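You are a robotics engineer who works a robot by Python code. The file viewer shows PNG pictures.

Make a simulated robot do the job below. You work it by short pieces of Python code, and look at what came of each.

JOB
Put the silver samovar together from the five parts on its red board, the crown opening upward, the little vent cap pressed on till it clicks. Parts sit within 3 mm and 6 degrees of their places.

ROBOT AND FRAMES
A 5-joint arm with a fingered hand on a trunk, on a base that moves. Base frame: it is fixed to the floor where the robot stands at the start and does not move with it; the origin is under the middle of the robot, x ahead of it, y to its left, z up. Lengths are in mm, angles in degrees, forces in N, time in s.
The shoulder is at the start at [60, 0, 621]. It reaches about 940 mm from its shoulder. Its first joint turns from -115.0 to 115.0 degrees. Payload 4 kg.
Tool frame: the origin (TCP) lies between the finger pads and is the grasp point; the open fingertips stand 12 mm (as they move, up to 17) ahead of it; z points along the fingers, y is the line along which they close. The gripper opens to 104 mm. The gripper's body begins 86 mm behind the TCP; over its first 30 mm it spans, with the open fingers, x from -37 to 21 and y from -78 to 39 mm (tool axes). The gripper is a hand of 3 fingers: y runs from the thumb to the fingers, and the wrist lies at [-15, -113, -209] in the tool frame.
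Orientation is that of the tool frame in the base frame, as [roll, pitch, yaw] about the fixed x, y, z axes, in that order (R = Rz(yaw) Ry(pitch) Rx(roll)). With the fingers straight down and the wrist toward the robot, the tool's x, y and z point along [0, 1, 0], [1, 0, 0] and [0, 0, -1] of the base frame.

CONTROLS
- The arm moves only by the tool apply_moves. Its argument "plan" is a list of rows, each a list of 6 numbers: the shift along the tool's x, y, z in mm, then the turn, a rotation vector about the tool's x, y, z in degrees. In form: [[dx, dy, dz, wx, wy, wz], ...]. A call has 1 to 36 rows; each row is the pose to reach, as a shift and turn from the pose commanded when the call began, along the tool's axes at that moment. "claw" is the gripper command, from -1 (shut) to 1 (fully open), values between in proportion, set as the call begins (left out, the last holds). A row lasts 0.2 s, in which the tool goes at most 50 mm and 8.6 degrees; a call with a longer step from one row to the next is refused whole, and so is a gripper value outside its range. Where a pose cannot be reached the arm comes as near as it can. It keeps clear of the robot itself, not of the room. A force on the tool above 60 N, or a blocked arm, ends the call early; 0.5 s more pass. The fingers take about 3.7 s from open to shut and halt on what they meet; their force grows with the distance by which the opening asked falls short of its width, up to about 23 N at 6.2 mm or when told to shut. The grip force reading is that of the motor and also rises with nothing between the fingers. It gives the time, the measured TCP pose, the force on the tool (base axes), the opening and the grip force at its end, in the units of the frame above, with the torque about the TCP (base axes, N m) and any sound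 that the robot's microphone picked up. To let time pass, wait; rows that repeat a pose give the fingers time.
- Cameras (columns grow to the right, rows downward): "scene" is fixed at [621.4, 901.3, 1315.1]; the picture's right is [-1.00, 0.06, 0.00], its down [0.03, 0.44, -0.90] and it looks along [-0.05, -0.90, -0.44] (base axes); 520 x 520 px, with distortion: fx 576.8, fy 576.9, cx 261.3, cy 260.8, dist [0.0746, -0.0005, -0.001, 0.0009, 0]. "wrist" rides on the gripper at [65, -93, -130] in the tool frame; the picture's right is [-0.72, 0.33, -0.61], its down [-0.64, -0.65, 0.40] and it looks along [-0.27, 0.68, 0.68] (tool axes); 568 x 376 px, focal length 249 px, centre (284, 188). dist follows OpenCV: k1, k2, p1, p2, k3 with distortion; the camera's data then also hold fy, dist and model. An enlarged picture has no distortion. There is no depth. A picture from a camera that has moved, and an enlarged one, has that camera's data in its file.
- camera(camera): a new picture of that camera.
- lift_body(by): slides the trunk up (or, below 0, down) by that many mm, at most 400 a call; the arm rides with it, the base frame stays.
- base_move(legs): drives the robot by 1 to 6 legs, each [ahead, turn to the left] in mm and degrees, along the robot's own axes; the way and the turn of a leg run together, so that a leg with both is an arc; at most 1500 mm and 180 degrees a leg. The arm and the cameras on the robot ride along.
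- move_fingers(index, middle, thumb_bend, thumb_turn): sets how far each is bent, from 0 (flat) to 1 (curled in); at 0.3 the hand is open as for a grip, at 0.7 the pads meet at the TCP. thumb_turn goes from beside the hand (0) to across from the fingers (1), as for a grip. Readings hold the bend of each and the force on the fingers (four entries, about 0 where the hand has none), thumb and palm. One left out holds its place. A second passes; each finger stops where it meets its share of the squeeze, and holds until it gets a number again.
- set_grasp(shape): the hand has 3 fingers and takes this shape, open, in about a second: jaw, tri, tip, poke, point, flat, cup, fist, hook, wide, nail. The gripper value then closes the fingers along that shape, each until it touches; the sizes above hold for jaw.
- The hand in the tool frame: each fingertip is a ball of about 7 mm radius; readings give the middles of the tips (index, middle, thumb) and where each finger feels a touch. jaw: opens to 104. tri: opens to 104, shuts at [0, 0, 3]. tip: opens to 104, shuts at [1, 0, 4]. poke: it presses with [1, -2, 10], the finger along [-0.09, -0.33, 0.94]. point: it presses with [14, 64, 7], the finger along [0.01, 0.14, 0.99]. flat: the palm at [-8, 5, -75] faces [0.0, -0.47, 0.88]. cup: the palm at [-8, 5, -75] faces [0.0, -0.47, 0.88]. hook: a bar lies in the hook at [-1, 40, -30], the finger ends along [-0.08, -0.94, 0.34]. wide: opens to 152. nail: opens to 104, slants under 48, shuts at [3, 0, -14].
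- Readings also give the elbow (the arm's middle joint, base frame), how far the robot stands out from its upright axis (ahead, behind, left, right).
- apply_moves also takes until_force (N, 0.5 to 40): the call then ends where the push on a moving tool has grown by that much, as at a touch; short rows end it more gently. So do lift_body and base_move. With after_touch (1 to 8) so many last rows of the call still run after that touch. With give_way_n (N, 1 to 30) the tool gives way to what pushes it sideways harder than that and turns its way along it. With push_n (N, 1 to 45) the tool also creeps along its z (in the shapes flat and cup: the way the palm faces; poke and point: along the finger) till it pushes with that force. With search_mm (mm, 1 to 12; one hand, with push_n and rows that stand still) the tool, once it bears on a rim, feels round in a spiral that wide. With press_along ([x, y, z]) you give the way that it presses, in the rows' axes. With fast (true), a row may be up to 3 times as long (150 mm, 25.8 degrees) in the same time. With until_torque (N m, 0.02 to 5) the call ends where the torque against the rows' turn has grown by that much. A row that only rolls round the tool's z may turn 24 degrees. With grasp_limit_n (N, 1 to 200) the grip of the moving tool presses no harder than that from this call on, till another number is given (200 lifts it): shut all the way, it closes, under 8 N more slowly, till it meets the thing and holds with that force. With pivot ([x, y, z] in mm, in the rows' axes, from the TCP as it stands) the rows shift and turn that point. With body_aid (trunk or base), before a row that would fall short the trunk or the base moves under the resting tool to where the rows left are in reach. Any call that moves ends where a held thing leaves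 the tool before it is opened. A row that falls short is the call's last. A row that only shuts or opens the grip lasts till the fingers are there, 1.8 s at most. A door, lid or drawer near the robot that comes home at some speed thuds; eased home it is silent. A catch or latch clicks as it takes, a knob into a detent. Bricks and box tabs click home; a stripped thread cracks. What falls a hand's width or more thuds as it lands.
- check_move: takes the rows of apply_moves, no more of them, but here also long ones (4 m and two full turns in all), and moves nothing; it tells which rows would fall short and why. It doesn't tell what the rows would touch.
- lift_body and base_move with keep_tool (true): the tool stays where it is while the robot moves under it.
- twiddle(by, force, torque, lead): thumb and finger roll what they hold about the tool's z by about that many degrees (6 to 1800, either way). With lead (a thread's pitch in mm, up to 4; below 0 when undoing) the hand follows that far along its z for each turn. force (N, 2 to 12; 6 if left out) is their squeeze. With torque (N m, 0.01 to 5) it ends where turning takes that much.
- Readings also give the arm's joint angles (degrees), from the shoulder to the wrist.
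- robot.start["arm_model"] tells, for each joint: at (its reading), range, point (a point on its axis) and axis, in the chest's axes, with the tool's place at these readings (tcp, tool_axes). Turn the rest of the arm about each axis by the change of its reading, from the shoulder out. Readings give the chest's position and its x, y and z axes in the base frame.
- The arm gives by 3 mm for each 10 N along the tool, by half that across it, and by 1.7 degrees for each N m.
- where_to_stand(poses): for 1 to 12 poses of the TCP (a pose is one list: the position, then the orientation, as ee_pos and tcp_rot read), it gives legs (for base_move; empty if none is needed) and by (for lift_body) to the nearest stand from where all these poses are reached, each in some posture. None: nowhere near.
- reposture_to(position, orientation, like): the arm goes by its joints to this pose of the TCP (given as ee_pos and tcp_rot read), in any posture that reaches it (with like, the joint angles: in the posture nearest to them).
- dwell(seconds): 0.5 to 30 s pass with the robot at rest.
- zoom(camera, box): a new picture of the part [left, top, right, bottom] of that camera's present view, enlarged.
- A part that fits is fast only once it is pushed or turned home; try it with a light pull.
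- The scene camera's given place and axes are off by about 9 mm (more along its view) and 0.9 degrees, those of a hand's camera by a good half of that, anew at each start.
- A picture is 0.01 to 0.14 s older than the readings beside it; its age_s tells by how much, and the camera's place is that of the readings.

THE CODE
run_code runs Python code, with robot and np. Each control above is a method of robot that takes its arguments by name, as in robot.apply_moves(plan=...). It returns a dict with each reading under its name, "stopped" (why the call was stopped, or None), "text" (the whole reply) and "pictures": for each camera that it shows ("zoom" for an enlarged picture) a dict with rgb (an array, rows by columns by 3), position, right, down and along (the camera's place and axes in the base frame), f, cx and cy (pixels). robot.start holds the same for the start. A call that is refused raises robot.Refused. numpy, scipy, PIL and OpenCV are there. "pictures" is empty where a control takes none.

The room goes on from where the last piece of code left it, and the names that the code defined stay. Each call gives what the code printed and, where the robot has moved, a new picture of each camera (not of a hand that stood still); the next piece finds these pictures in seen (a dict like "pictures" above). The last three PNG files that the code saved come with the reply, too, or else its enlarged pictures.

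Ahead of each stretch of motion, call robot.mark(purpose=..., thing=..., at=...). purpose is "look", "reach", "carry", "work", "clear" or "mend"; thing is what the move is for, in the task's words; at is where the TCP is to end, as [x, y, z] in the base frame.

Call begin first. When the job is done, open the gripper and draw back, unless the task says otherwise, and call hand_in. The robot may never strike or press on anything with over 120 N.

Request:
begin()

```text
The code runs in /workdir/runs/start0.
t: 0.0
ee_pos: [142.1, 262.3, 1019.7]
tcp_rot: [-180.0, -0.3, 159.1]
force: [0.0, -0.1, 0.1]
wrist_torque: [-0.03, 0.02, 0.02]
opening: 103.7
grasp_force: 0.0
shape: jaw
bend: [0.3, 0.3, 0.3, 0.97]
finger forces: [0.1, 0.0, 0.0, 0.1, 0.0, 0.0]
fingertips: [[6.0, 58.8, 3.5], [-11.3, 59.6, 4.4], [0.5, -59.2, 2.6]]
joint angles: [-69.4, -17.8, 0.0, 63.7, 0.0, 97.0, 0.5]
elbow: [38.2, -65.5, 953.6]
trunk travel left (down, up): [-134.0, 856.0]
robot x, y, heading: [-0.2, 4.2, 0.0]
stands out: [286.0, 286.0, 333.0, 326.0]
chest position: [1.0, 0.3, 620.1]
chest axes: [[1.0, 0.0, 0.0], [0.0, 1.0, -0.0001], [0.0, 0.0001, 1.0]]
at 0 s; pictures: scene, wrist
```

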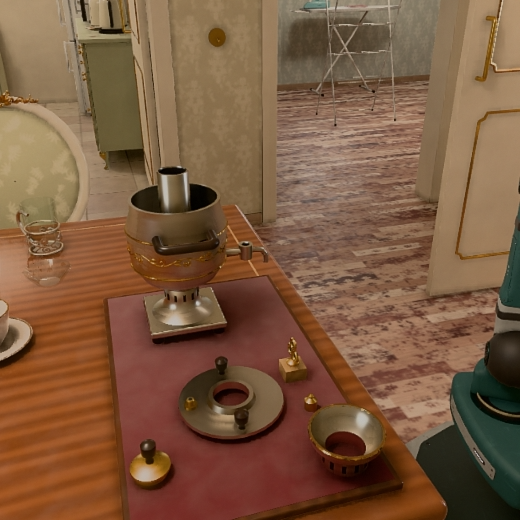

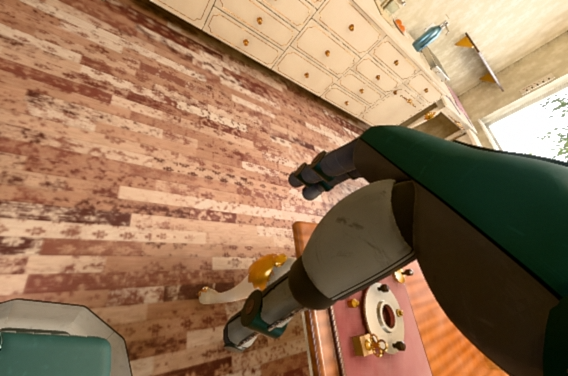

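```python
import json
from PIL import Image
print({k:v for k,v in robot.start.items() if k not in('pictures','text')})
def Z(box,name,cam='scene'):
    r=robot.zoom(camera=cam,box=box)
    p=r['pictures']['zoom']
    Image.fromarray(p['rgb']).save(name+'.png')
    print(name,p['rgb'].shape,{k:v for k,v in p.items() if k!='rgb'})
    return p
z1=Z([110,150,290,350],'z1')
z2=Z([165,335,305,455],'z2')
z3=Z([260,320,400,490],'z3')
```

```text
{'stopped': None, 't': 0.0, 'ee_pos': [142.1, 262.3, 1019.7], 'tcp_rot': [-180.0, -0.3, 159.1], 'force': [0.0, -0.1, 0.1], 'wrist_torque': [-0.03, 0.02, 0.02], 'opening': 103.7, 'grasp_force': 0.0, 'shape': 'jaw', 'bend': [0.3, 0.3, 0.3, 0.97], 'finger forces': [0.1, 0.0, 0.0, 0.1, 0.0, 0.0], 'fingertips': [[6.0, 58.8, 3.5], [-11.3, 59.6, 4.4], [0.5, -59.2, 2.6]], 'joint angles': [-69.4, -17.8, 0.0, 63.7, 0.0, 97.0, 0.5], 'elbow': [38.2, -65.5, 953.6], 'trunk travel left (down, up)': [-134.0, 856.0], 'robot x, y, heading': [-0.2, 4.2, 0.0], 'stands out': [286.0, 286.0, 333.0, 326.0], 'chest position': [1.0, 0.3, 620.1], 'chest axes': [[1.0, 0.0, 0.0], [0.0, 1.0, -0.0001], [0.0, 0.0001, 1.0]], 'arm_model': {'at': [-69.38, -17.76, 0.0, 63.73, 0.0, 97.03, 0.52], 'range': [[-112.0, 112.0], [-18.0, 155.0], [0.0, 0.0], [2.0, 147.0], [0.0, 0.0], [-115.0, 115.0], [-172.0, 172.0]], 'point': [[60.0, 0.0, -99.9], [60.0, -0.1, 0.1], [49.1, -29.1, 97.0], [36.1, -63.7, 334.7], [55.7, -11.6, 440.4], [116.7, 150.6, 608.0], [131.6, 190.0, 552.1]], 'axis': [[0.0, 0.0001, -1.0], [-0.936, 0.3521, 0.0], [0.0, 0.0, 0.0], [-0.936, 0.3521, 0.0], [0.0, 0.0, 0.0], [-0.936, 0.3521, 0.0], [0.2119, 0.5634, -0.7986]], 'slides': [False, False, False, False, False, False, False], 'tcp': [142.3, 262.4, 398.9], 'tool_axes': [[-0.9334, 0.3589, 0.0055], [0.3589, 0.9334,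 0.0001], [-0.0051, 0.0021, -1.0]]}}
z1 (520, 520, 3) {'position': array([ 621.4,  901.3, 1315.1]), 'right': array([-0.9981,  0.0611,  0.    ]), 'down': array([ 0.0269,  0.4397, -0.8977]), 'along': array([-0.0549, -0.8961, -0.4405]), 'f': 1504.1, 'cx': 418.9, 'cy': 287.7, 'age_s': 0.035}
z2 (520, 520, 3) {'position': array([ 621.4,  901.3, 1315.1]), 'right': array([-0.9981,  0.0611,  0.    ]), 'down': array([ 0.0269,  0.4397, -0.8977]), 'along': array([-0.0549, -0.8961, -0.4405]), 'f': 2147.6, 'cx': 357.6, 'cy': -236.7, 'age_s': 0.035}
z3 (520, 520, 3) {'position': array([ 621.4,  901.3, 1315.1]), 'right': array([-0.9981,  0.0611,  0.    ]), 'down': array([ 0.0269,  0.4397, -0.8977]), 'along': array([-0.0549, -0.8961, -0.4405]), 'f': 1786.4, 'cx': 48.5, 'cy': -182.5, 'age_s': 0.035}
at 0 s; pictures: z1.png, z2.png, z3.png
```

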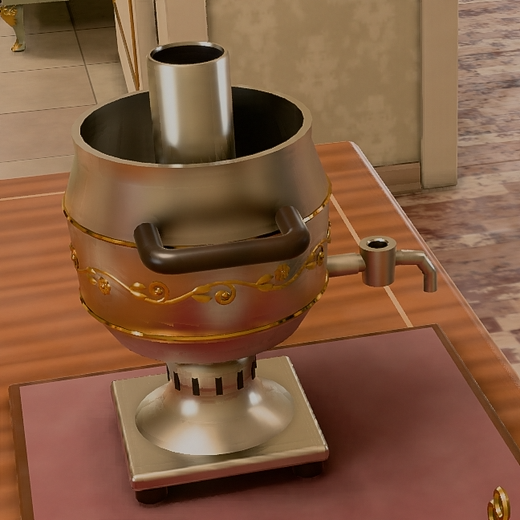

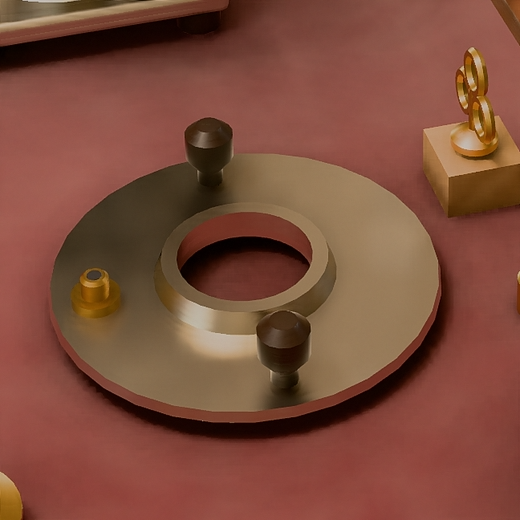

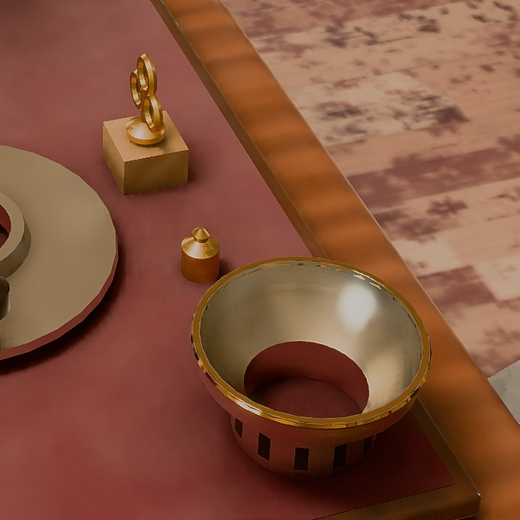

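```python
z4=Z([110,420,197,507],'z4')
z5=Z([260,330,347,417],'z5')
z6=Z([200,205,287,292],'z6')
```

```text
z4 (520, 520, 3) {'position': array([ 621.4,  901.3, 1315.1]), 'right': array([-0.9981,  0.0611,  0.    ]), 'down': array([ 0.0269,  0.4397, -0.8977]), 'along': array([-0.0549, -0.8961, -0.4405]), 'f': 3473.9, 'cx': 902.8, 'cy': -947.1, 'age_s': 0.035}
z5 (520, 520, 3) {'position': array([ 621.4,  901.3, 1315.1]), 'right': array([-0.9981,  0.0611,  0.    ]), 'down': array([ 0.0269,  0.4397, -0.8977]), 'along': array([-0.0549, -0.8961, -0.4405]), 'f': 3454.8, 'cx': 8.0, 'cy': -412.2, 'age_s': 0.035}
z6 (520, 520, 3) {'position': array([ 621.4,  901.3, 1315.1]), 'right': array([-0.9981,  0.0611,  0.    ]), 'down': array([ 0.0269,  0.4397, -0.8977]), 'along': array([-0.0549, -0.8961, -0.4405]), 'f': 3448.5, 'cx': 366.2, 'cy': 333.2, 'age_s': 0.035}
at 0 s; pictures: z4.png, z5.png, z6.png
```

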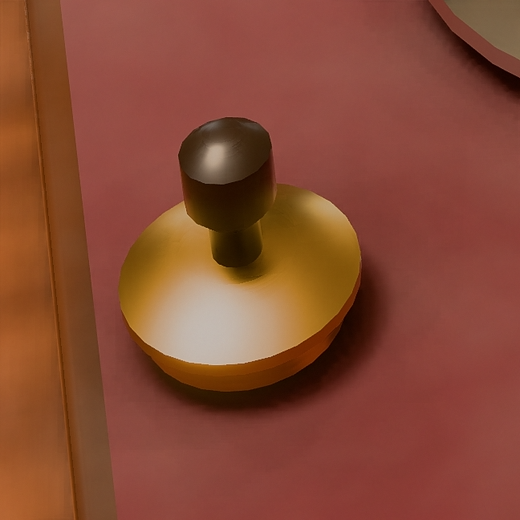

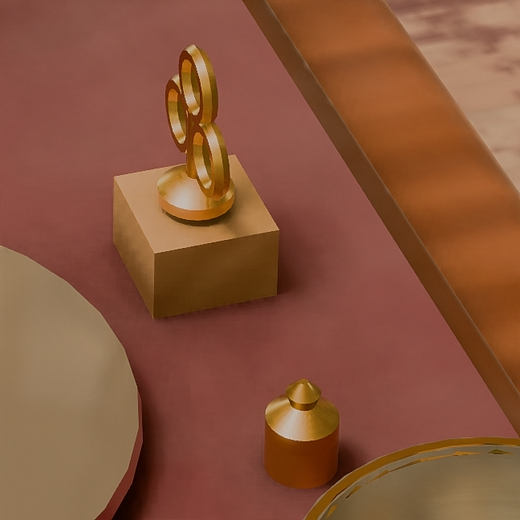

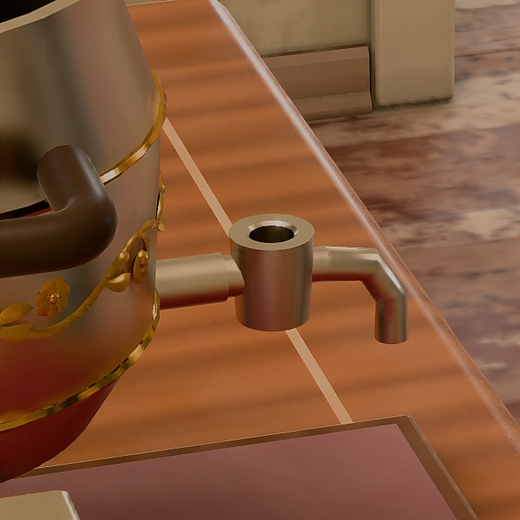

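```python
z7=Z([120,150,230,260],'z7')
z8=Z([300,395,390,485],'z8')
w1=Z([300,236,440,376],'w1','wrist')
print({k:{a:b for a,b in v.items() if a!='rgb'} for k,v in robot.start['pictures'].items()})
```

```text
z7 (520, 520, 3) {'position': array([ 621.4,  901.3, 1315.1]), 'right': array([-0.9981,  0.0611,  0.    ]), 'down': array([ 0.0269,  0.4397, -0.8977]), 'along': array([-0.0549, -0.8961, -0.4405]), 'f': 2737.2, 'cx': 668.0, 'cy': 523.7, 'age_s': 0.035}
z8 (520, 520, 3) {'position': array([ 621.4,  901.3, 1315.1]), 'right': array([-0.9981,  0.0611,  0.    ]), 'down': array([ 0.0269,  0.4397, -0.8977]), 'along': array([-0.0549, -0.8961, -0.4405]), 'f': 3353.4, 'cx': -222.1, 'cy': -772.2, 'age_s': 0.035}
w1 (376, 568, 3) {'position': array([  48.1,  198.7, 1149.3]), 'right': array([0.7912, 0.0449, 0.6099]), 'down': array([ 0.3619, -0.8383, -0.4077]), 'along': array([ 0.4929,  0.5434, -0.6796]), 'f': 669.4, 'cx': 53.0, 'cy': -128.9, 'age_s': 0.043}
{'scene': {'position': array([ 621.4,  901.3, 1315.1]), 'right': array([-0.9981,  0.0611,  0.    ]), 'down': array([ 0.0269,  0.4397, -0.8977]), 'along': array([-0.0549, -0.8961, -0.4405]), 'f': 576.8, 'cx': 261.3, 'cy': 260.8, 'fy': 576.9, 'dist': array([ 0.0746, -0.0005, -0.001 ,  0.0009,  0.    ]), 'model': 'radial', 'age_s': 0.035}, 'wrist': {'position': array([  48.1,  198.7, 1149.3]), 'right': array([0.7912, 0.0449, 0.6099]), 'down': array([ 0.3619, -0.8383, -0.4077]), 'along': array([ 0.4929,  0.5434, -0.6796]), 'f': 249.2, 'cx': 284.0, 'cy': 188.0, 'age_s': 0.043}}
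at 0 s; pictures: z7.png, z8.png, w1.png
```

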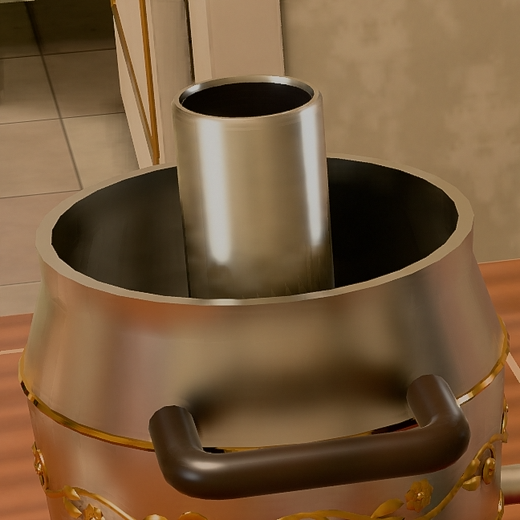

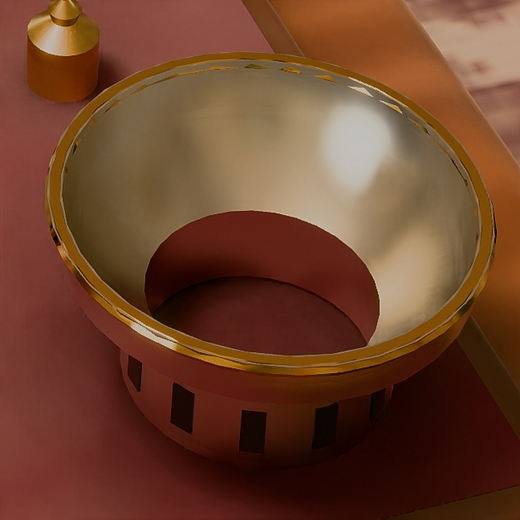

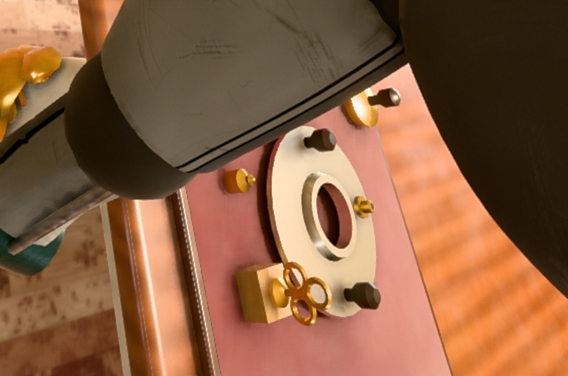

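```python
w2=Z([335,305,430,368],'w2','wrist')
w3=Z([335,258,430,321],'w3','wrist')
def ray(p,u,v):
    d=p['along']+p['right']*(u-p['cx'])/p['f']+p['down']*(v-p['cy'])/p['f']
    return np.array(p['position'],float),d/np.linalg.norm(d)
def tri(*obs):
    A=np.zeros((3,3));b=np.zeros(3);rs=[]
    for p,u,v in obs:
        o,d=ray(p,u,v);M=np.eye(3)-np.outer(d,d);A+=M;b+=M@o;rs.append((o,d))
    X=np.linalg.solve(A,b)
    return X.round(1),[round(float(np.linalg.norm(np.cross(X-o,d))),1) for o,d in rs]
def onz(p,u,v,z):
    o,d=ray(p,u,v);return (o+d*(z-o[2])/d[2])
def proj(p,X):
    X=np.asarray(X,float)-p['position']
    return np.stack([p['cx']+p['f']*(X@p['right'])/(X@p['along']),p['cy']+p['f']*(X@p['down'])/(X@p['along'])],-1)
print('knobA',tri((z2,209,124),(w1,377,297)))
print('knobB',tri((z2,284,319),(w1,332,140)))
print('stub',tri((z2,94,274),(w1,372,207)))
print('vcap',tri((z5,303,381),(w1,254,181)))
print('ccap',tri((z4,225,140),(w1,397,97)))
print('key',tri((z5,194,46),(w1,331,295)))
```

```text
w2 (376, 568, 3) {'position': array([  48.1,  198.7, 1149.3]), 'right': array([0.7912, 0.0449, 0.6099]), 'down': array([ 0.3619, -0.8383, -0.4077]), 'along': array([ 0.4929,  0.5434, -0.6796]), 'f': 1487.6, 'cx': -303.9, 'cy': -698.3, 'age_s': 0.043}
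w3 (376, 568, 3) {'position': array([  48.1,  198.7, 1149.3]), 'right': array([0.7912, 0.0449, 0.6099]), 'down': array([ 0.3619, -0.8383, -0.4077]), 'along': array([ 0.4929,  0.5434, -0.6796]), 'f': 1487.6, 'cx': -303.9, 'cy': -417.8, 'age_s': 0.043}
knobA (array([634.1, 212.1, 814.7]), [6.6, 6.6])
knobB (array([608.1, 325. , 814.2]), [5.9, 5.9])
stub (array([676.3, 281.2, 800.6]), [6.1, 6.1])
vcap (array([512.3, 281.7, 801.4]), [6.2, 6.2])
ccap (array([719.5, 381.7, 822.7]), [4.9, 4.9])
key (array([530.2, 208.9, 842.9]), [7.5, 7.5])
at 0 s; pictures: w2.png, w3.png
```

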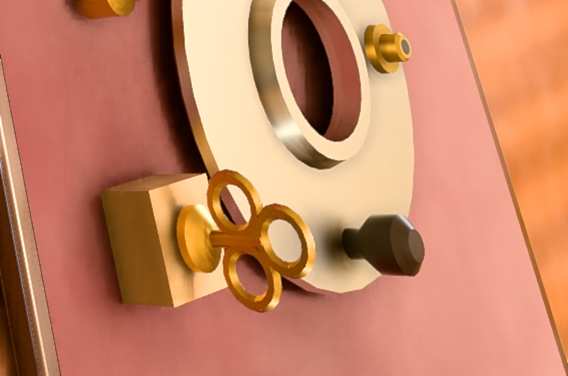

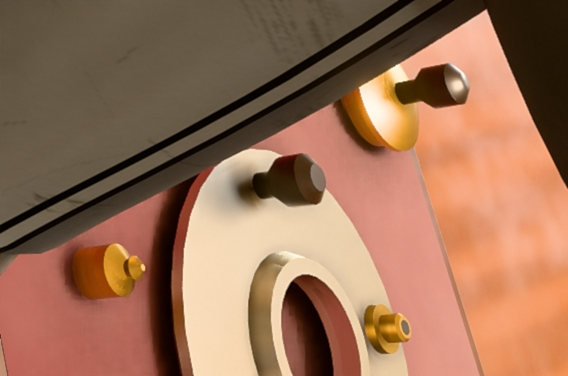

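```python
import cv2
from scipy.spatial.transform import Rotation as Ro
from scipy.optimize import least_squares
from scipy.ndimage import map_coordinates, gaussian_filter
zb=Z([90,190,420,520],'zb')
# block corners: near-robot side
print('block top +y',tri((z5,279,230),(w2,146,188)))
print('block bot +y',tri((z5,277,294),(w2,102,191)))
print('block top -y',tri((z5,235,155),(w2,174,307)))
def crop(p,box,name,s=4,grid=10):
    x0,y0,x1,y1=box
    im=cv2.resize(p['rgb'][y0:y1,x0:x1],None,fx=s,fy=s,interpolation=cv2.INTER_CUBIC)
    Image.fromarray(im).save(name+'.png')
zr=Z([360,180,520,520],'zr')
```

```text
zb (520, 520, 3) {'position': array([ 621.4,  901.3, 1315.1]), 'right': array([-0.9981,  0.0611,  0.    ]), 'down': array([ 0.0269,  0.4397, -0.8977]), 'along': array([-0.0549, -0.8961, -0.4405]), 'f': 915.5, 'cx': 269.9, 'cy': 113.0, 'age_s': 0.035}
block top +y (array([509.3, 222.3, 797.9]), [7.4, 7.4])
block bot +y (array([509.4, 221.9, 779. ]), [6.7, 6.7])
block top -y (array([516.7, 190.7, 798.1]), [7.1, 7.1])
zr (520, 520, 3) {'position': array([ 621.4,  901.3, 1315.1]), 'right': array([-0.9981,  0.0611,  0.    ]), 'down': array([ 0.0269,  0.4397, -0.8977]), 'along': array([-0.0549, -0.8961, -0.4405]), 'f': 893.8, 'cx': 120.4, 'cy': 124.6, 'age_s': 0.035}
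at 0 s; pictures: zb.png, zr.png
```

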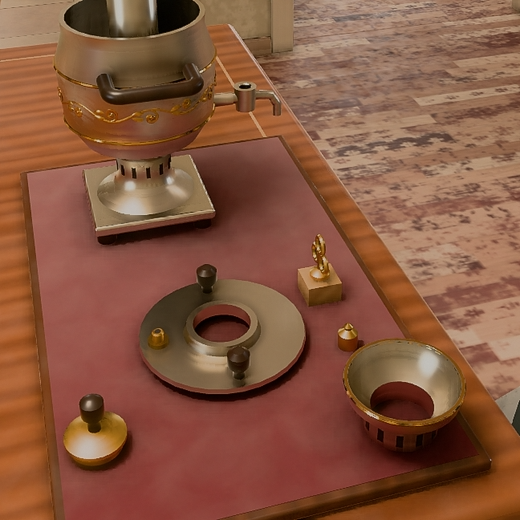

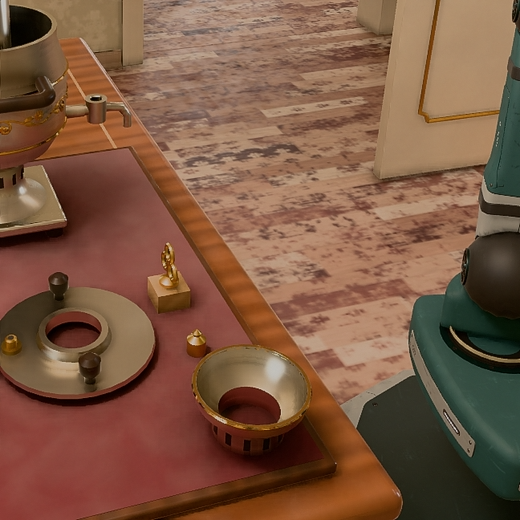

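```python
def circ_from_px(p,pts,z):
    P=np.array([onz(p,u,v,z) for u,v in pts])
    f=lambda q:np.hypot(P[:,0]-q[0],P[:,1]-q[1])-q[2]
    s=least_squares(f,[P[:,0].mean(),P[:,1].mean(),20]);return s.x,np.abs(s.fun).max()
def cpts(c,r,n=90,a0=0,a1=360,R=None):
    a=np.radians(np.linspace(a0,a1,n));P=np.stack([r*np.cos(a),r*np.sin(a),0*a],1)
    if R is not None:P=P@R.T
    return np.asarray(c)+P
def draw(p,curves,name,s=2,box=None,pts=()):
    h,w=p['rgb'].shape[:2]
    x0,y0,x1,y1=box or (0,0,w,h)
    im=cv2.resize(np.ascontiguousarray(p['rgb'][y0:y1,x0:x1]),None,fx=s,fy=s,interpolation=cv2.INTER_CUBIC)
    cols=[(0,255,0),(0,255,255),(255,0,255),(255,255,0),(80,120,255),(255,255,255)]
    for i,C in enumerate(curves):
        q=(proj(p,C)-[x0,y0])*s-0.5
        for a in q.reshape(-1,2): cv2.circle(im,(int(round(a[0])),int(round(a[1]))),1,cols[i%6],-1)
    for a in pts:
        a=(np.array(a)-[x0,y0])*s-0.5;cv2.circle(im,(int(round(a[0])),int(round(a[1]))),1,(255,0,0),-1)
    Image.fromarray(im).save(name+'.png')
zB=773
for nm,(u,v) in dict(farL=(21,173),farR=(281,135),nearR=(491,460),leftnear=(57,519)).items(): print(nm,onz(zb,u,v,zB).round(1))
print('block',onz(z5,277,294,zB).round(1),onz(z5,155,318,zB).round(1), ray(z5,277,294),onz(w2,102,191,784))
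print('table',onz(zr,80,38,zB-10).round(),onz(zr,400,495,zB-10).round())
# samovar base plate top corners
for z in (790,795):
    print([onz(z1,u,v,z).round(1) for u,v in [(112,381),(288,356),(328,448),(131,479)]])
print('feet',onz(z1,152,504,zB),onz(z1,309,477,zB))
rim=[(36,240),(73,282),(160,301),(260,304),(350,291),(440,258),(474,217),(440,177),(360,159),(130,173),(70,197)]
chim=[(173,103),(200,118),(245,121),(295,113),(321,97),(290,79),(245,76),(200,83)]
for z in (980,990,1000,1010): print('rim',z,circ_from_px(z7,rim,z))
for z in (1030,1040,1050,1060): print('chim',z,circ_from_px(z7,chim,z))
lid=[(51,290),(75,215),(140,172),(260,153),(350,170),(420,222),(440,275),(415,340),(340,394),(240,413),(140,395),(75,347)]
print('lid',circ_from_px(z2,lid,784))
print('hole',circ_from_px(z2,[(177,258),(245,211),(313,255),(245,301),(195,226),(295,287)],792))
print('collar top',circ_from_px(z2,[(161,258),(245,202),(329,255),(235,311)],792))
print('crown',circ_from_px(z8,[(46,195),(100,95),(250,52),(400,95),(497,235),(450,325),(310,375),(150,335)],815))
print('crown in',circ_from_px(z8,[(145,290),(180,230),(250,211),(330,235),(380,305)],793))
print('ccap',circ_from_px(z4,[(119,290),(150,225),(285,184),(345,215),(361,260),(320,330),(220,364),(145,340)],787))
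```

```text
farL [858.3 -58.3 773. ]
farR [ 543.6 -136.7  773. ]
nearR [423.  405.1 773. ]
leftnear [743.7 438.9 773. ]
block [511. 205. 773.] [542.5 212.7 773. ] (array([ 621.4,  901.3, 1315.1]), array([-0.12417817, -0.78293955, -0.60957809])) [494.58536038 225.00674039 784.        ]
table [ 602. -569.  763.] [380. 429. 763.]
[array([780.6, -31.3, 790. ]), array([657.6, -60.4, 790. ]), array([629.5,  66. , 790. ]), array([753.5,  94.8, 790. ])]
[array([779.1, -22.5, 795. ]), array([657.3, -51.3, 795. ]), array([629.4,  73.9, 795. ]), array([752.3, 102.5, 795. ])]
feet [741.3934574   98.31734231 773.        ] [642.3733322   73.45439949 773.        ]
rim 980 (array([711.77509571, -32.82949887,  78.22110945]), np.float64(1.9616453209235942))
rim 990 (array([709.07813673,  -4.95335743,  75.88684775]), np.float64(1.9031062302992439))
rim 1000 (array([706.38117774,  22.922784  ,  73.55258605]), np.float64(1.844567136131289))
rim 1010 (array([703.68421875,  50.7989254 ,  71.21832436]), np.float64(1.786028022907189))
chim 1030 (array([711.03220987, -21.56227298,  25.68918359]), np.float64(0.5042770120393492))
chim 1040 (array([707.88832316,  10.80750159,  24.78812489]), np.float64(0.4865892896758979))
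chim 1050 (array([704.74443646,  43.17727616,  23.88706618]), np.float64(0.4689015658288689))
chim 1060 (array([701.60054976,  75.54705073,  22.98600748]), np.float64(0.4512138434329316))
lid (array([624.74192469, 254.08254353,  74.47490096]), np.float64(1.8447922800404655))
hole (array([624.20118672, 254.51779751,  26.1370143 ]), np.float64(0.5974689515232718))
collar top (array([624.25784677, 254.40911439,  31.73492325]), np.float64(0.11201771040822806))
crown (array([483.52341149, 360.18421875,  47.91675308]), np.float64(0.8914072628977223))
crown in (array([484.44021912, 363.64660432,  24.95515334]), np.float64(0.3019559041708))
ccap (array([722.61842691, 374.18170103,  24.08133446]), np.float64(0.1500139979173305))
at 0 s; pictures: none, as the robot has not moved
```

```python
from scipy.interpolate import CubicSpline, PchipInterpolator
S0=np.array([60.,0.])
R0=np.array([[0,1,0],[1,0,0],[0,0,-1.]]).T
AX=np.array([0.602,0,-0.7986]);AX/=np.linalg.norm(AX)
WR=np.array([-15,-113,-209.])
def Rz(a):return Ro.from_euler('z',a,degrees=True).as_matrix()
def Ry(a):return Ro.from_euler('y',a,degrees=True).as_matrix()
def Rloc(p,rho): return Ry(p)@Ro.from_rotvec(AX*np.radians(rho)).as_matrix()@R0
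def Rfeas(P,p=0,rho=0):
    L=Rloc(p,rho);off=-(L@WR)[1];d=np.asarray(P[:2])-S0
    psi=np.degrees(np.arctan2(d[1],d[0])-np.arcsin(off/np.linalg.norm(d)))
    return Rz(psi)@L
def pose(r): return np.array(r['ee_pos'],float),Ro.from_euler('xyz',r['tcp_rot'],degrees=True).as_matrix()
def prho(r):
    P,R=pose(r)
    s=least_squares(lambda q:Ro.from_matrix(Rfeas(P,*q).T@R).as_rotvec(),[0,0]);return s.x,np.degrees(s.fun)
last=robot.start
def show(r):
    print({k:r.get(k) for k in ('stopped','t','ee_pos','tcp_rot','force','wrist_torque','opening','grasp_force','bend','finger forces','fingertips','joint angles','chest position')})
    ex=[l for l in r['text'].split('\n') if not l.split(':')[0] in ('t','ee_pos','tcp_rot','force','wrist_torque','opening','grasp_force','bend','finger forces','fingertips','joint angles','chest position','chest axes','stands out','elbow','shape','trunk travel left (down, up)','robot x, y, heading')]
    print(ex)
def rows_for(Q,base=None):
    P0,Rm=base or pose(last)
    out=[]
    for q in Q:
        R=Rfeas(q[:3],q[3],q[4])
        out.append([float(x) for x in np.r_[Rm.T@(q[:3]-P0),Ro.from_matrix(Rm.T@R).as_rotvec(degrees=True)]])
    return out
def path(wps,step=38,blend=40,start=None,minrows=2):
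    # waypoints [x,y,z,pitch,roll]; rounded corners, eased ends
    s=np.r_[pose(last)[0],prho(last)[0]] if start is None else np.array(start,float)
    W=[s]+[np.array(w,float) for w in wps]
    D=[W[0]]
    for i in range(1,len(W)-1):
        a,b,c=W[i-1],W[i],W[i+1];la=np.linalg.norm((b-a)[:3]);lc=np.linalg.norm((c-b)[:3])
        p=b+(a-b)*min(blend/la,0.5);q=b+(c-b)*min(blend/lc,0.5)
        D+=list(np.linspace(D[-1],p,30))[1:]
        D+=[(1-t)**2*p+2*t*(1-t)*b+t*t*q for t in np.linspace(0,1,20)[1:]]
    D+=list(np.linspace(D[-1],W[-1],30))[1:]
    D=np.array(D);Rs=Ro.from_matrix([Rfeas(d[:3],d[3],d[4]) for d in D])
    ds=np.maximum(np.linalg.norm(np.diff(D[:,:3],axis=0),axis=1),np.degrees((Rs[:-1].inv()*Rs[1:]).magnitude())*50/8.6)+1e-9
    L=np.r_[0,np.cumsum(ds)]
    n=max(minrows,int(np.ceil(L[-1]/step)))
    while True:
        k=np.arange(n);v=np.minimum(1,np.minimum((k+1)/3,(n-k)/3.5));v=v/v.sum()*L[-1]
        if v.max()<=step:break
        n+=1
    t=np.cumsum(v)
    return np.stack([np.interp(t,L,D[:,j]) for j in range(5)],1)
def go(wps,step=38,blend=40,minrows=2,**kw):
    global last
    rows=rows_for(path(wps,step,blend,minrows=minrows))
    last=robot.apply_moves(plan=rows,**kw);show(last);return last
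print(prho(last))
Q=path([[420,175,980,0,-8]]);print(Q.round(1))
print(robot.check_move(plan=rows_for(Q))['text'])
for rho in(-10,-19,-20):
    s=least_squares(lambda p:Rloc(p[0],rho)[2,1],[0]).x[0];L=Rloc(s,rho);print(rho,s,np.degrees(np.arctan2(L[1,1],L[0,1])),L[:,2])
o,d=ray(z6,272,231)
for z in (890,900,910):print(onz(z6,272,231,z))
```

```text
(array([-0.00102369,  0.44444698]), array([ 0.0002994 ,  0.03246052, -0.02106145]))
[[ 1.5230e+02  2.5910e+02  1.0182e+03 -0.0000e+00  1.0000e-01]
 [ 1.7290e+02  2.5260e+02  1.0153e+03 -0.0000e+00 -5.0000e-01]
 [ 2.0470e+02  2.4260e+02  1.0108e+03 -0.0000e+00 -1.5000e+00]
 [ 2.3680e+02  2.3260e+02  1.0062e+03 -0.0000e+00 -2.4000e+00]
 [ 2.6880e+02  2.2250e+02  1.0016e+03 -0.0000e+00 -3.4000e+00]
 [ 3.0090e+02  2.1240e+02  9.9700e+02 -0.0000e+00 -4.4000e+00]
 [ 3.3300e+02  2.0230e+02  9.9240e+02 -0.0000e+00 -5.4000e+00]
 [ 3.6500e+02  1.9230e+02  9.8790e+02 -0.0000e+00 -6.3000e+00]
 [ 3.9250e+02  1.8360e+02  9.8390e+02 -0.0000e+00 -7.2000e+00]
 [ 4.1080e+02  1.7790e+02  9.8130e+02 -0.0000e+00 -7.7000e+00]
 [ 4.2000e+02  1.7500e+02  9.8000e+02 -0.0000e+00 -8.0000e+00]]
would fall short: row 4, 5, 6, 7, 8, 9, 10, 11 (row 4: the arm would meet the robot's body; short by 35.0 mm and 6.0 degrees; another posture of the arm reaches the last pose; with body_aid the robot looks for a place from which the rows are in reach)
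fingertips at the last pose, as now bent (base frame): [[467.0, 209.0, 976.0], [476.0, 195.0, 976.0], [369.0, 144.0, 978.0]]
-10 -0.4224993848404454 7.970540945081124 [ 0.01463572 -0.10452753 -0.9944143 ]
-19 -1.5541001087733795 15.06870667583927 [ 0.0527638  -0.19597577 -0.97918817]
-20 -1.726815133556258 15.849689541536781 [ 0.05845079 -0.20587904 -0.97683024]
[592.19742491 -34.15568204 890.        ]
[592.88438268 -12.15013789 900.        ]
[593.57134046   9.85540627 910.        ]
at 0 s; pictures: scene, wrist
```

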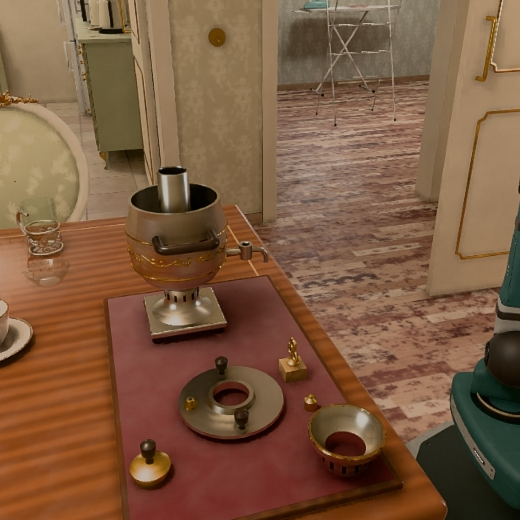

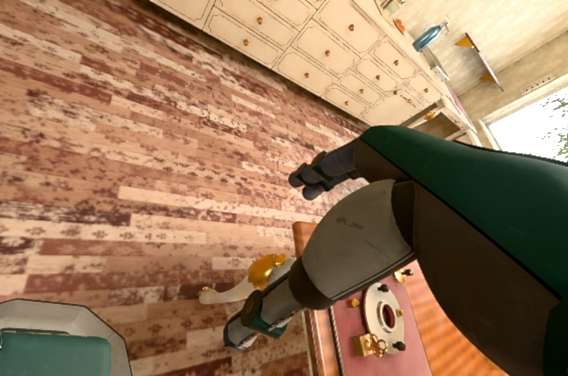

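```python
def chk(wps,**kw):
    Q=path(wps,**kw);print(len(Q),robot.check_move(plan=rows_for(Q))['text'].split('\n')[0])
chk([[330,300,990,0,0],[440,190,960,0,-8]],blend=100)
chk([[440,250,950,0,-8]])
chk([[480,230,930,0,-8]])
chk([[530,209,900,0,-19]])
def eul(P,p=0,rho=0): return [float(x) for x in list(P)+list(Ro.from_matrix(Rfeas(P,p,rho)).as_euler('xyz',degrees=True))]
ps=[eul([530,209,820],-1.55,-19),eul([593,-5,930],-1.55,-19),eul([512,282,785]),eul([676,281,795]),eul([705,22,1000]),eul([705,22,1120]),eul([484,365,810]),eul([720,382,810])]
print(robot.where_to_stand(poses=ps)['text'])
```

```text
12 every row is in reach
11 every row is in reach
12 would fall short: row 4, 5, 6, 7, 8, 9, 10, 11, 12 (row 4: the arm would meet the robot's body; short by 20.0 mm and 3.0 degrees; another posture of the arm reaches the last pose; with body_aid the robot looks for a place from which the rows are in reach)
14 would fall short: row 4, 5, 6, 7, 8, 9, 10, 11, 12, 13, 14 (row 4: the arm would meet the robot's body; short by 30.0 mm and 4.0 degrees; another posture of the arm reaches the last pose; with body_aid the robot looks for a place from which the rows are in reach)
legs: []
by: 500.0
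at 0 s; pictures: scene, wrist
```

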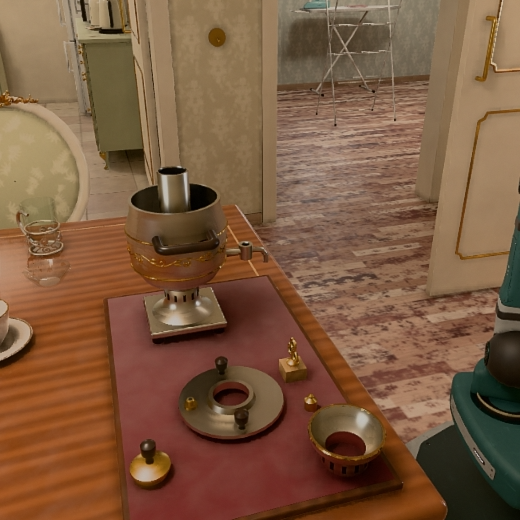

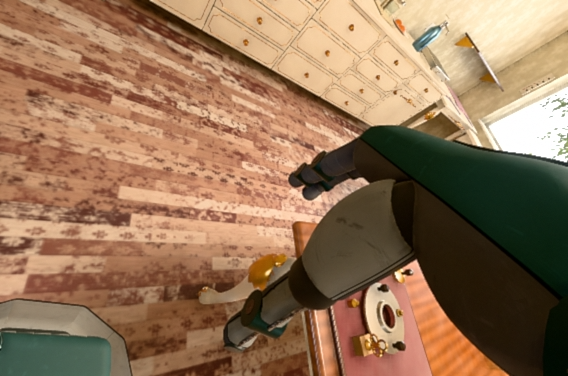

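```python
for p in (w1,w2,w3): p['pose']=pose(robot.start)
robot.mark(purpose='reach',thing='tap key',at=[440,250,950])
go([[440,250,950,0,-8]])
last=robot.lift_body(by=400,keep_tool=True);show(last)
```

```text
{'stopped': None, 't': 2.6, 'ee_pos': [439.9, 249.3, 950.4], 'tcp_rot': [-179.7, 4.7, 128.5], 'force': [-0.6, -0.1, -0.1], 'wrist_torque': [0.02, 0.0, 0.01], 'opening': 103.7, 'grasp_force': 0.1, 'bend': [0.3, 0.3, 0.3, 0.97], 'finger forces': [0.0, 0.0, 0.1, 0.0, 0.0, 0.0], 'fingertips': [[6.0, 58.8, 3.5], [-11.3, 59.6, 4.4], [0.5, -59.2, 2.6]], 'joint angles': [-32.0, 2.0, 0.0, 59.5, 0.0, 81.6, -8.1], 'chest position': [1.0, 0.2, 620.1]}
["joints allow a turn about the tool's z of: [0.0, 0.0]"]
{'stopped': None, 't': 8.9, 'ee_pos': [440.3, 250.2, 948.6], 'tcp_rot': [-179.7, 4.9, 128.5], 'force': [-0.8, -1.0, -0.7], 'wrist_torque': [0.01, 0.02, -0.03], 'opening': 103.7, 'grasp_force': 0.1, 'bend': [0.3, 0.3, 0.3, 0.97], 'finger forces': [0.1, 0.0, 0.0, 0.0, 0.0, 0.0], 'fingertips': [[6.0, 58.8, 3.5], [-11.3, 59.6, 4.4], [0.5, -59.2, 2.6]], 'joint angles': [-32.0, 1.5, 0.0, 128.2, 0.0, 13.4, -8.1], 'chest position': [0.8, -0.0, 1018.5]}
[]
at 9 s; pictures: scene, wrist
```

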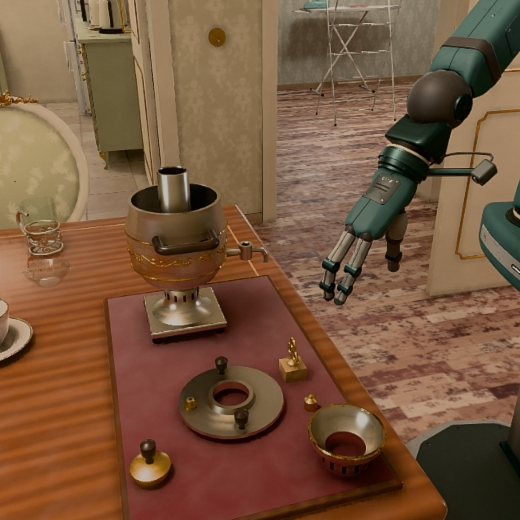

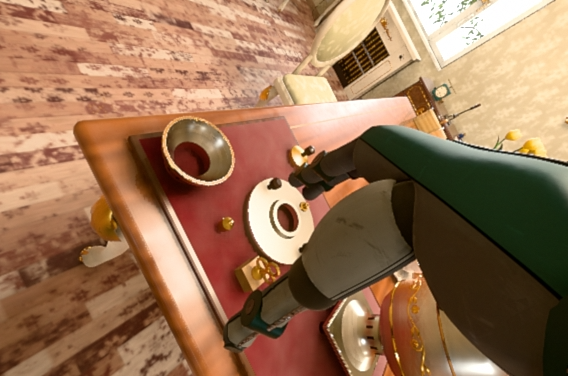

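```python
def Z(box,name,cam='scene'):
    r=robot.zoom(camera=cam,box=[int(round(b)) for b in box])
    p=r['pictures']['zoom'];p['cam']=cam;p['pose']=pose(last);p['name']=name;p['tips']=np.array(last['fingertips'])
    Image.fromarray(p['rgb']).save(name+'.png')
    return p
for p in (z1,z2,z3,z4,z5,z6,z7,z8,zb,zr):p['cam']='scene'
for p in (w1,w2,w3):p['cam']='wrist'
a1=Z([210,236,305,299],'a1','wrist')
a2=Z([205,172,350,268],'a2','wrist')
a3=Z([135,110,256,190],'a3','wrist')
```

```text
at 9 s; pictures: a1.png, a2.png, a3.png
```

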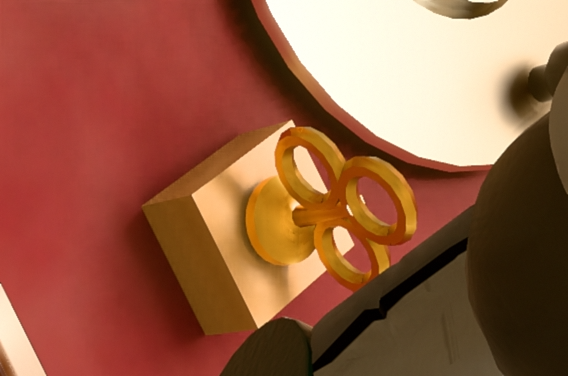

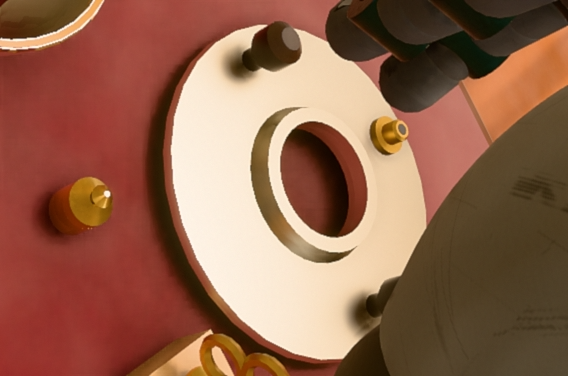

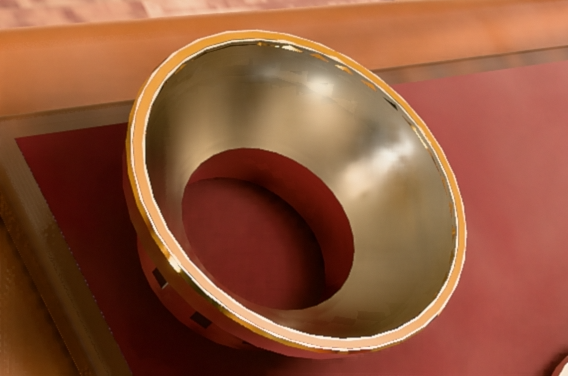

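```python
a4=Z([255,135,350,198],'a4','wrist')
h1=Z([305,195,425,315],'h1')
a5=Z([300,270,460,376],'a5','wrist')
```

```text
at 9 s; pictures: a4.png, h1.png, a5.png
```

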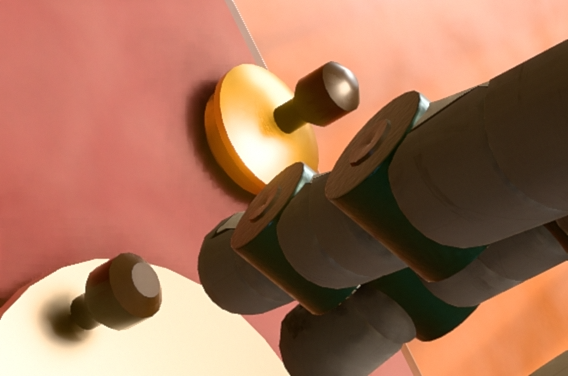

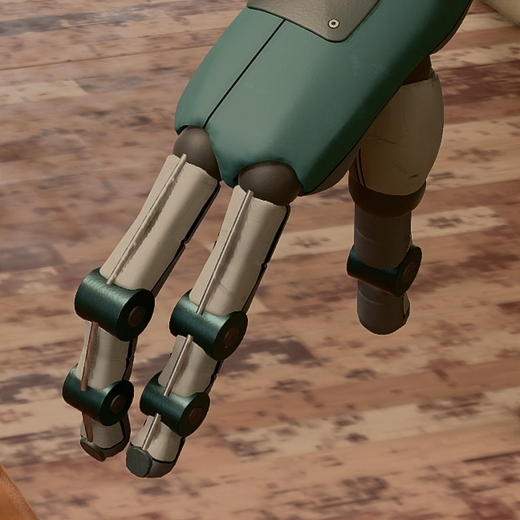

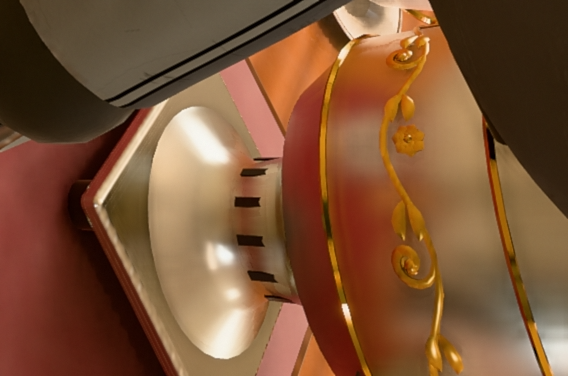

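```python
for n in 'z1 z2 z3 z4 z5 z6 z7 z8 zb zr w1 w2 w3'.split(): globals()[n]['name']=n
def montage(items,name,h=16,s=6,cols=6):
    T=[]
    for lab,p,u,v in items:
        M=np.array([[s,0,(h-u+0.5)*s-0.5],[0,s,(h-v+0.5)*s-0.5]],float)
        t=cv2.warpAffine(p['rgb'],M,(2*h*s,2*h*s),flags=cv2.INTER_CUBIC)
        t=(255*(t/255.)**0.7).astype(np.uint8);c=h*s
        for a,b in(((c-14,c),(c-4,c)),((c+4,c),(c+14,c)),((c,c-14),(c,c-4)),((c,c+4),(c,c+14))):cv2.line(t,a,b,(0,255,0),1)
        cv2.putText(t,lab+' '+p['name'],(2,12),0,0.42,(0,255,255),1);t[-1]=0;t[:,-1]=0
        T.append(t)
    while len(T)%cols:T.append(0*T[0])
    Image.fromarray(np.vstack([np.hstack(T[i:i+cols]) for i in range(0,len(T),cols)])).save(name+'.png')
PT={
'knobA':[(z2,209.5,125),(w2,415.5,245)],
'knobB':[(z2,284,319),(w3,318,178),(a2,290.5,38.5),(a4,145,279.5)],
'stub':[(z2,94,274.5),(w2,405.5,46.5),(a2,402,129.5)],
'vcap':[(z5,303.5,381),(w3,144,268),(a2,109,194)],
'b1':[(z5,279,230),(w2,146,188.5),(a1,191.5,195)],
'b1b':[(z5,277,294),(w2,102,191),(a1,142.5,206.5)],
'b2':[(z5,235,155),(w2,174,307),(a1,258,328)],
'b3':[(z5,155,253),(w2,206,173),(a1,292,120.5)],
'b2b':[(w2,123,304),(a1,205,335)],
'brd':[(zb,475,455),(a3,15,137)],
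}
montage([(k,)+o for k,v in PT.items() for o in v],'m')
P,R=pose(last);tp=P+np.array(last['fingertips'])@R.T
print(proj(h1,tp),proj(a4,tp))
```

```text
[[165.03265021 497.39076884]
 [117.93200738 473.77448232]
 [398.41731661 356.36394812]] [[ 241.43211039  255.38746619]
 [ 323.05369542  331.9183294 ]
 [-103.81261138 1127.28636923]]
at 9 s; pictures: m.png
```

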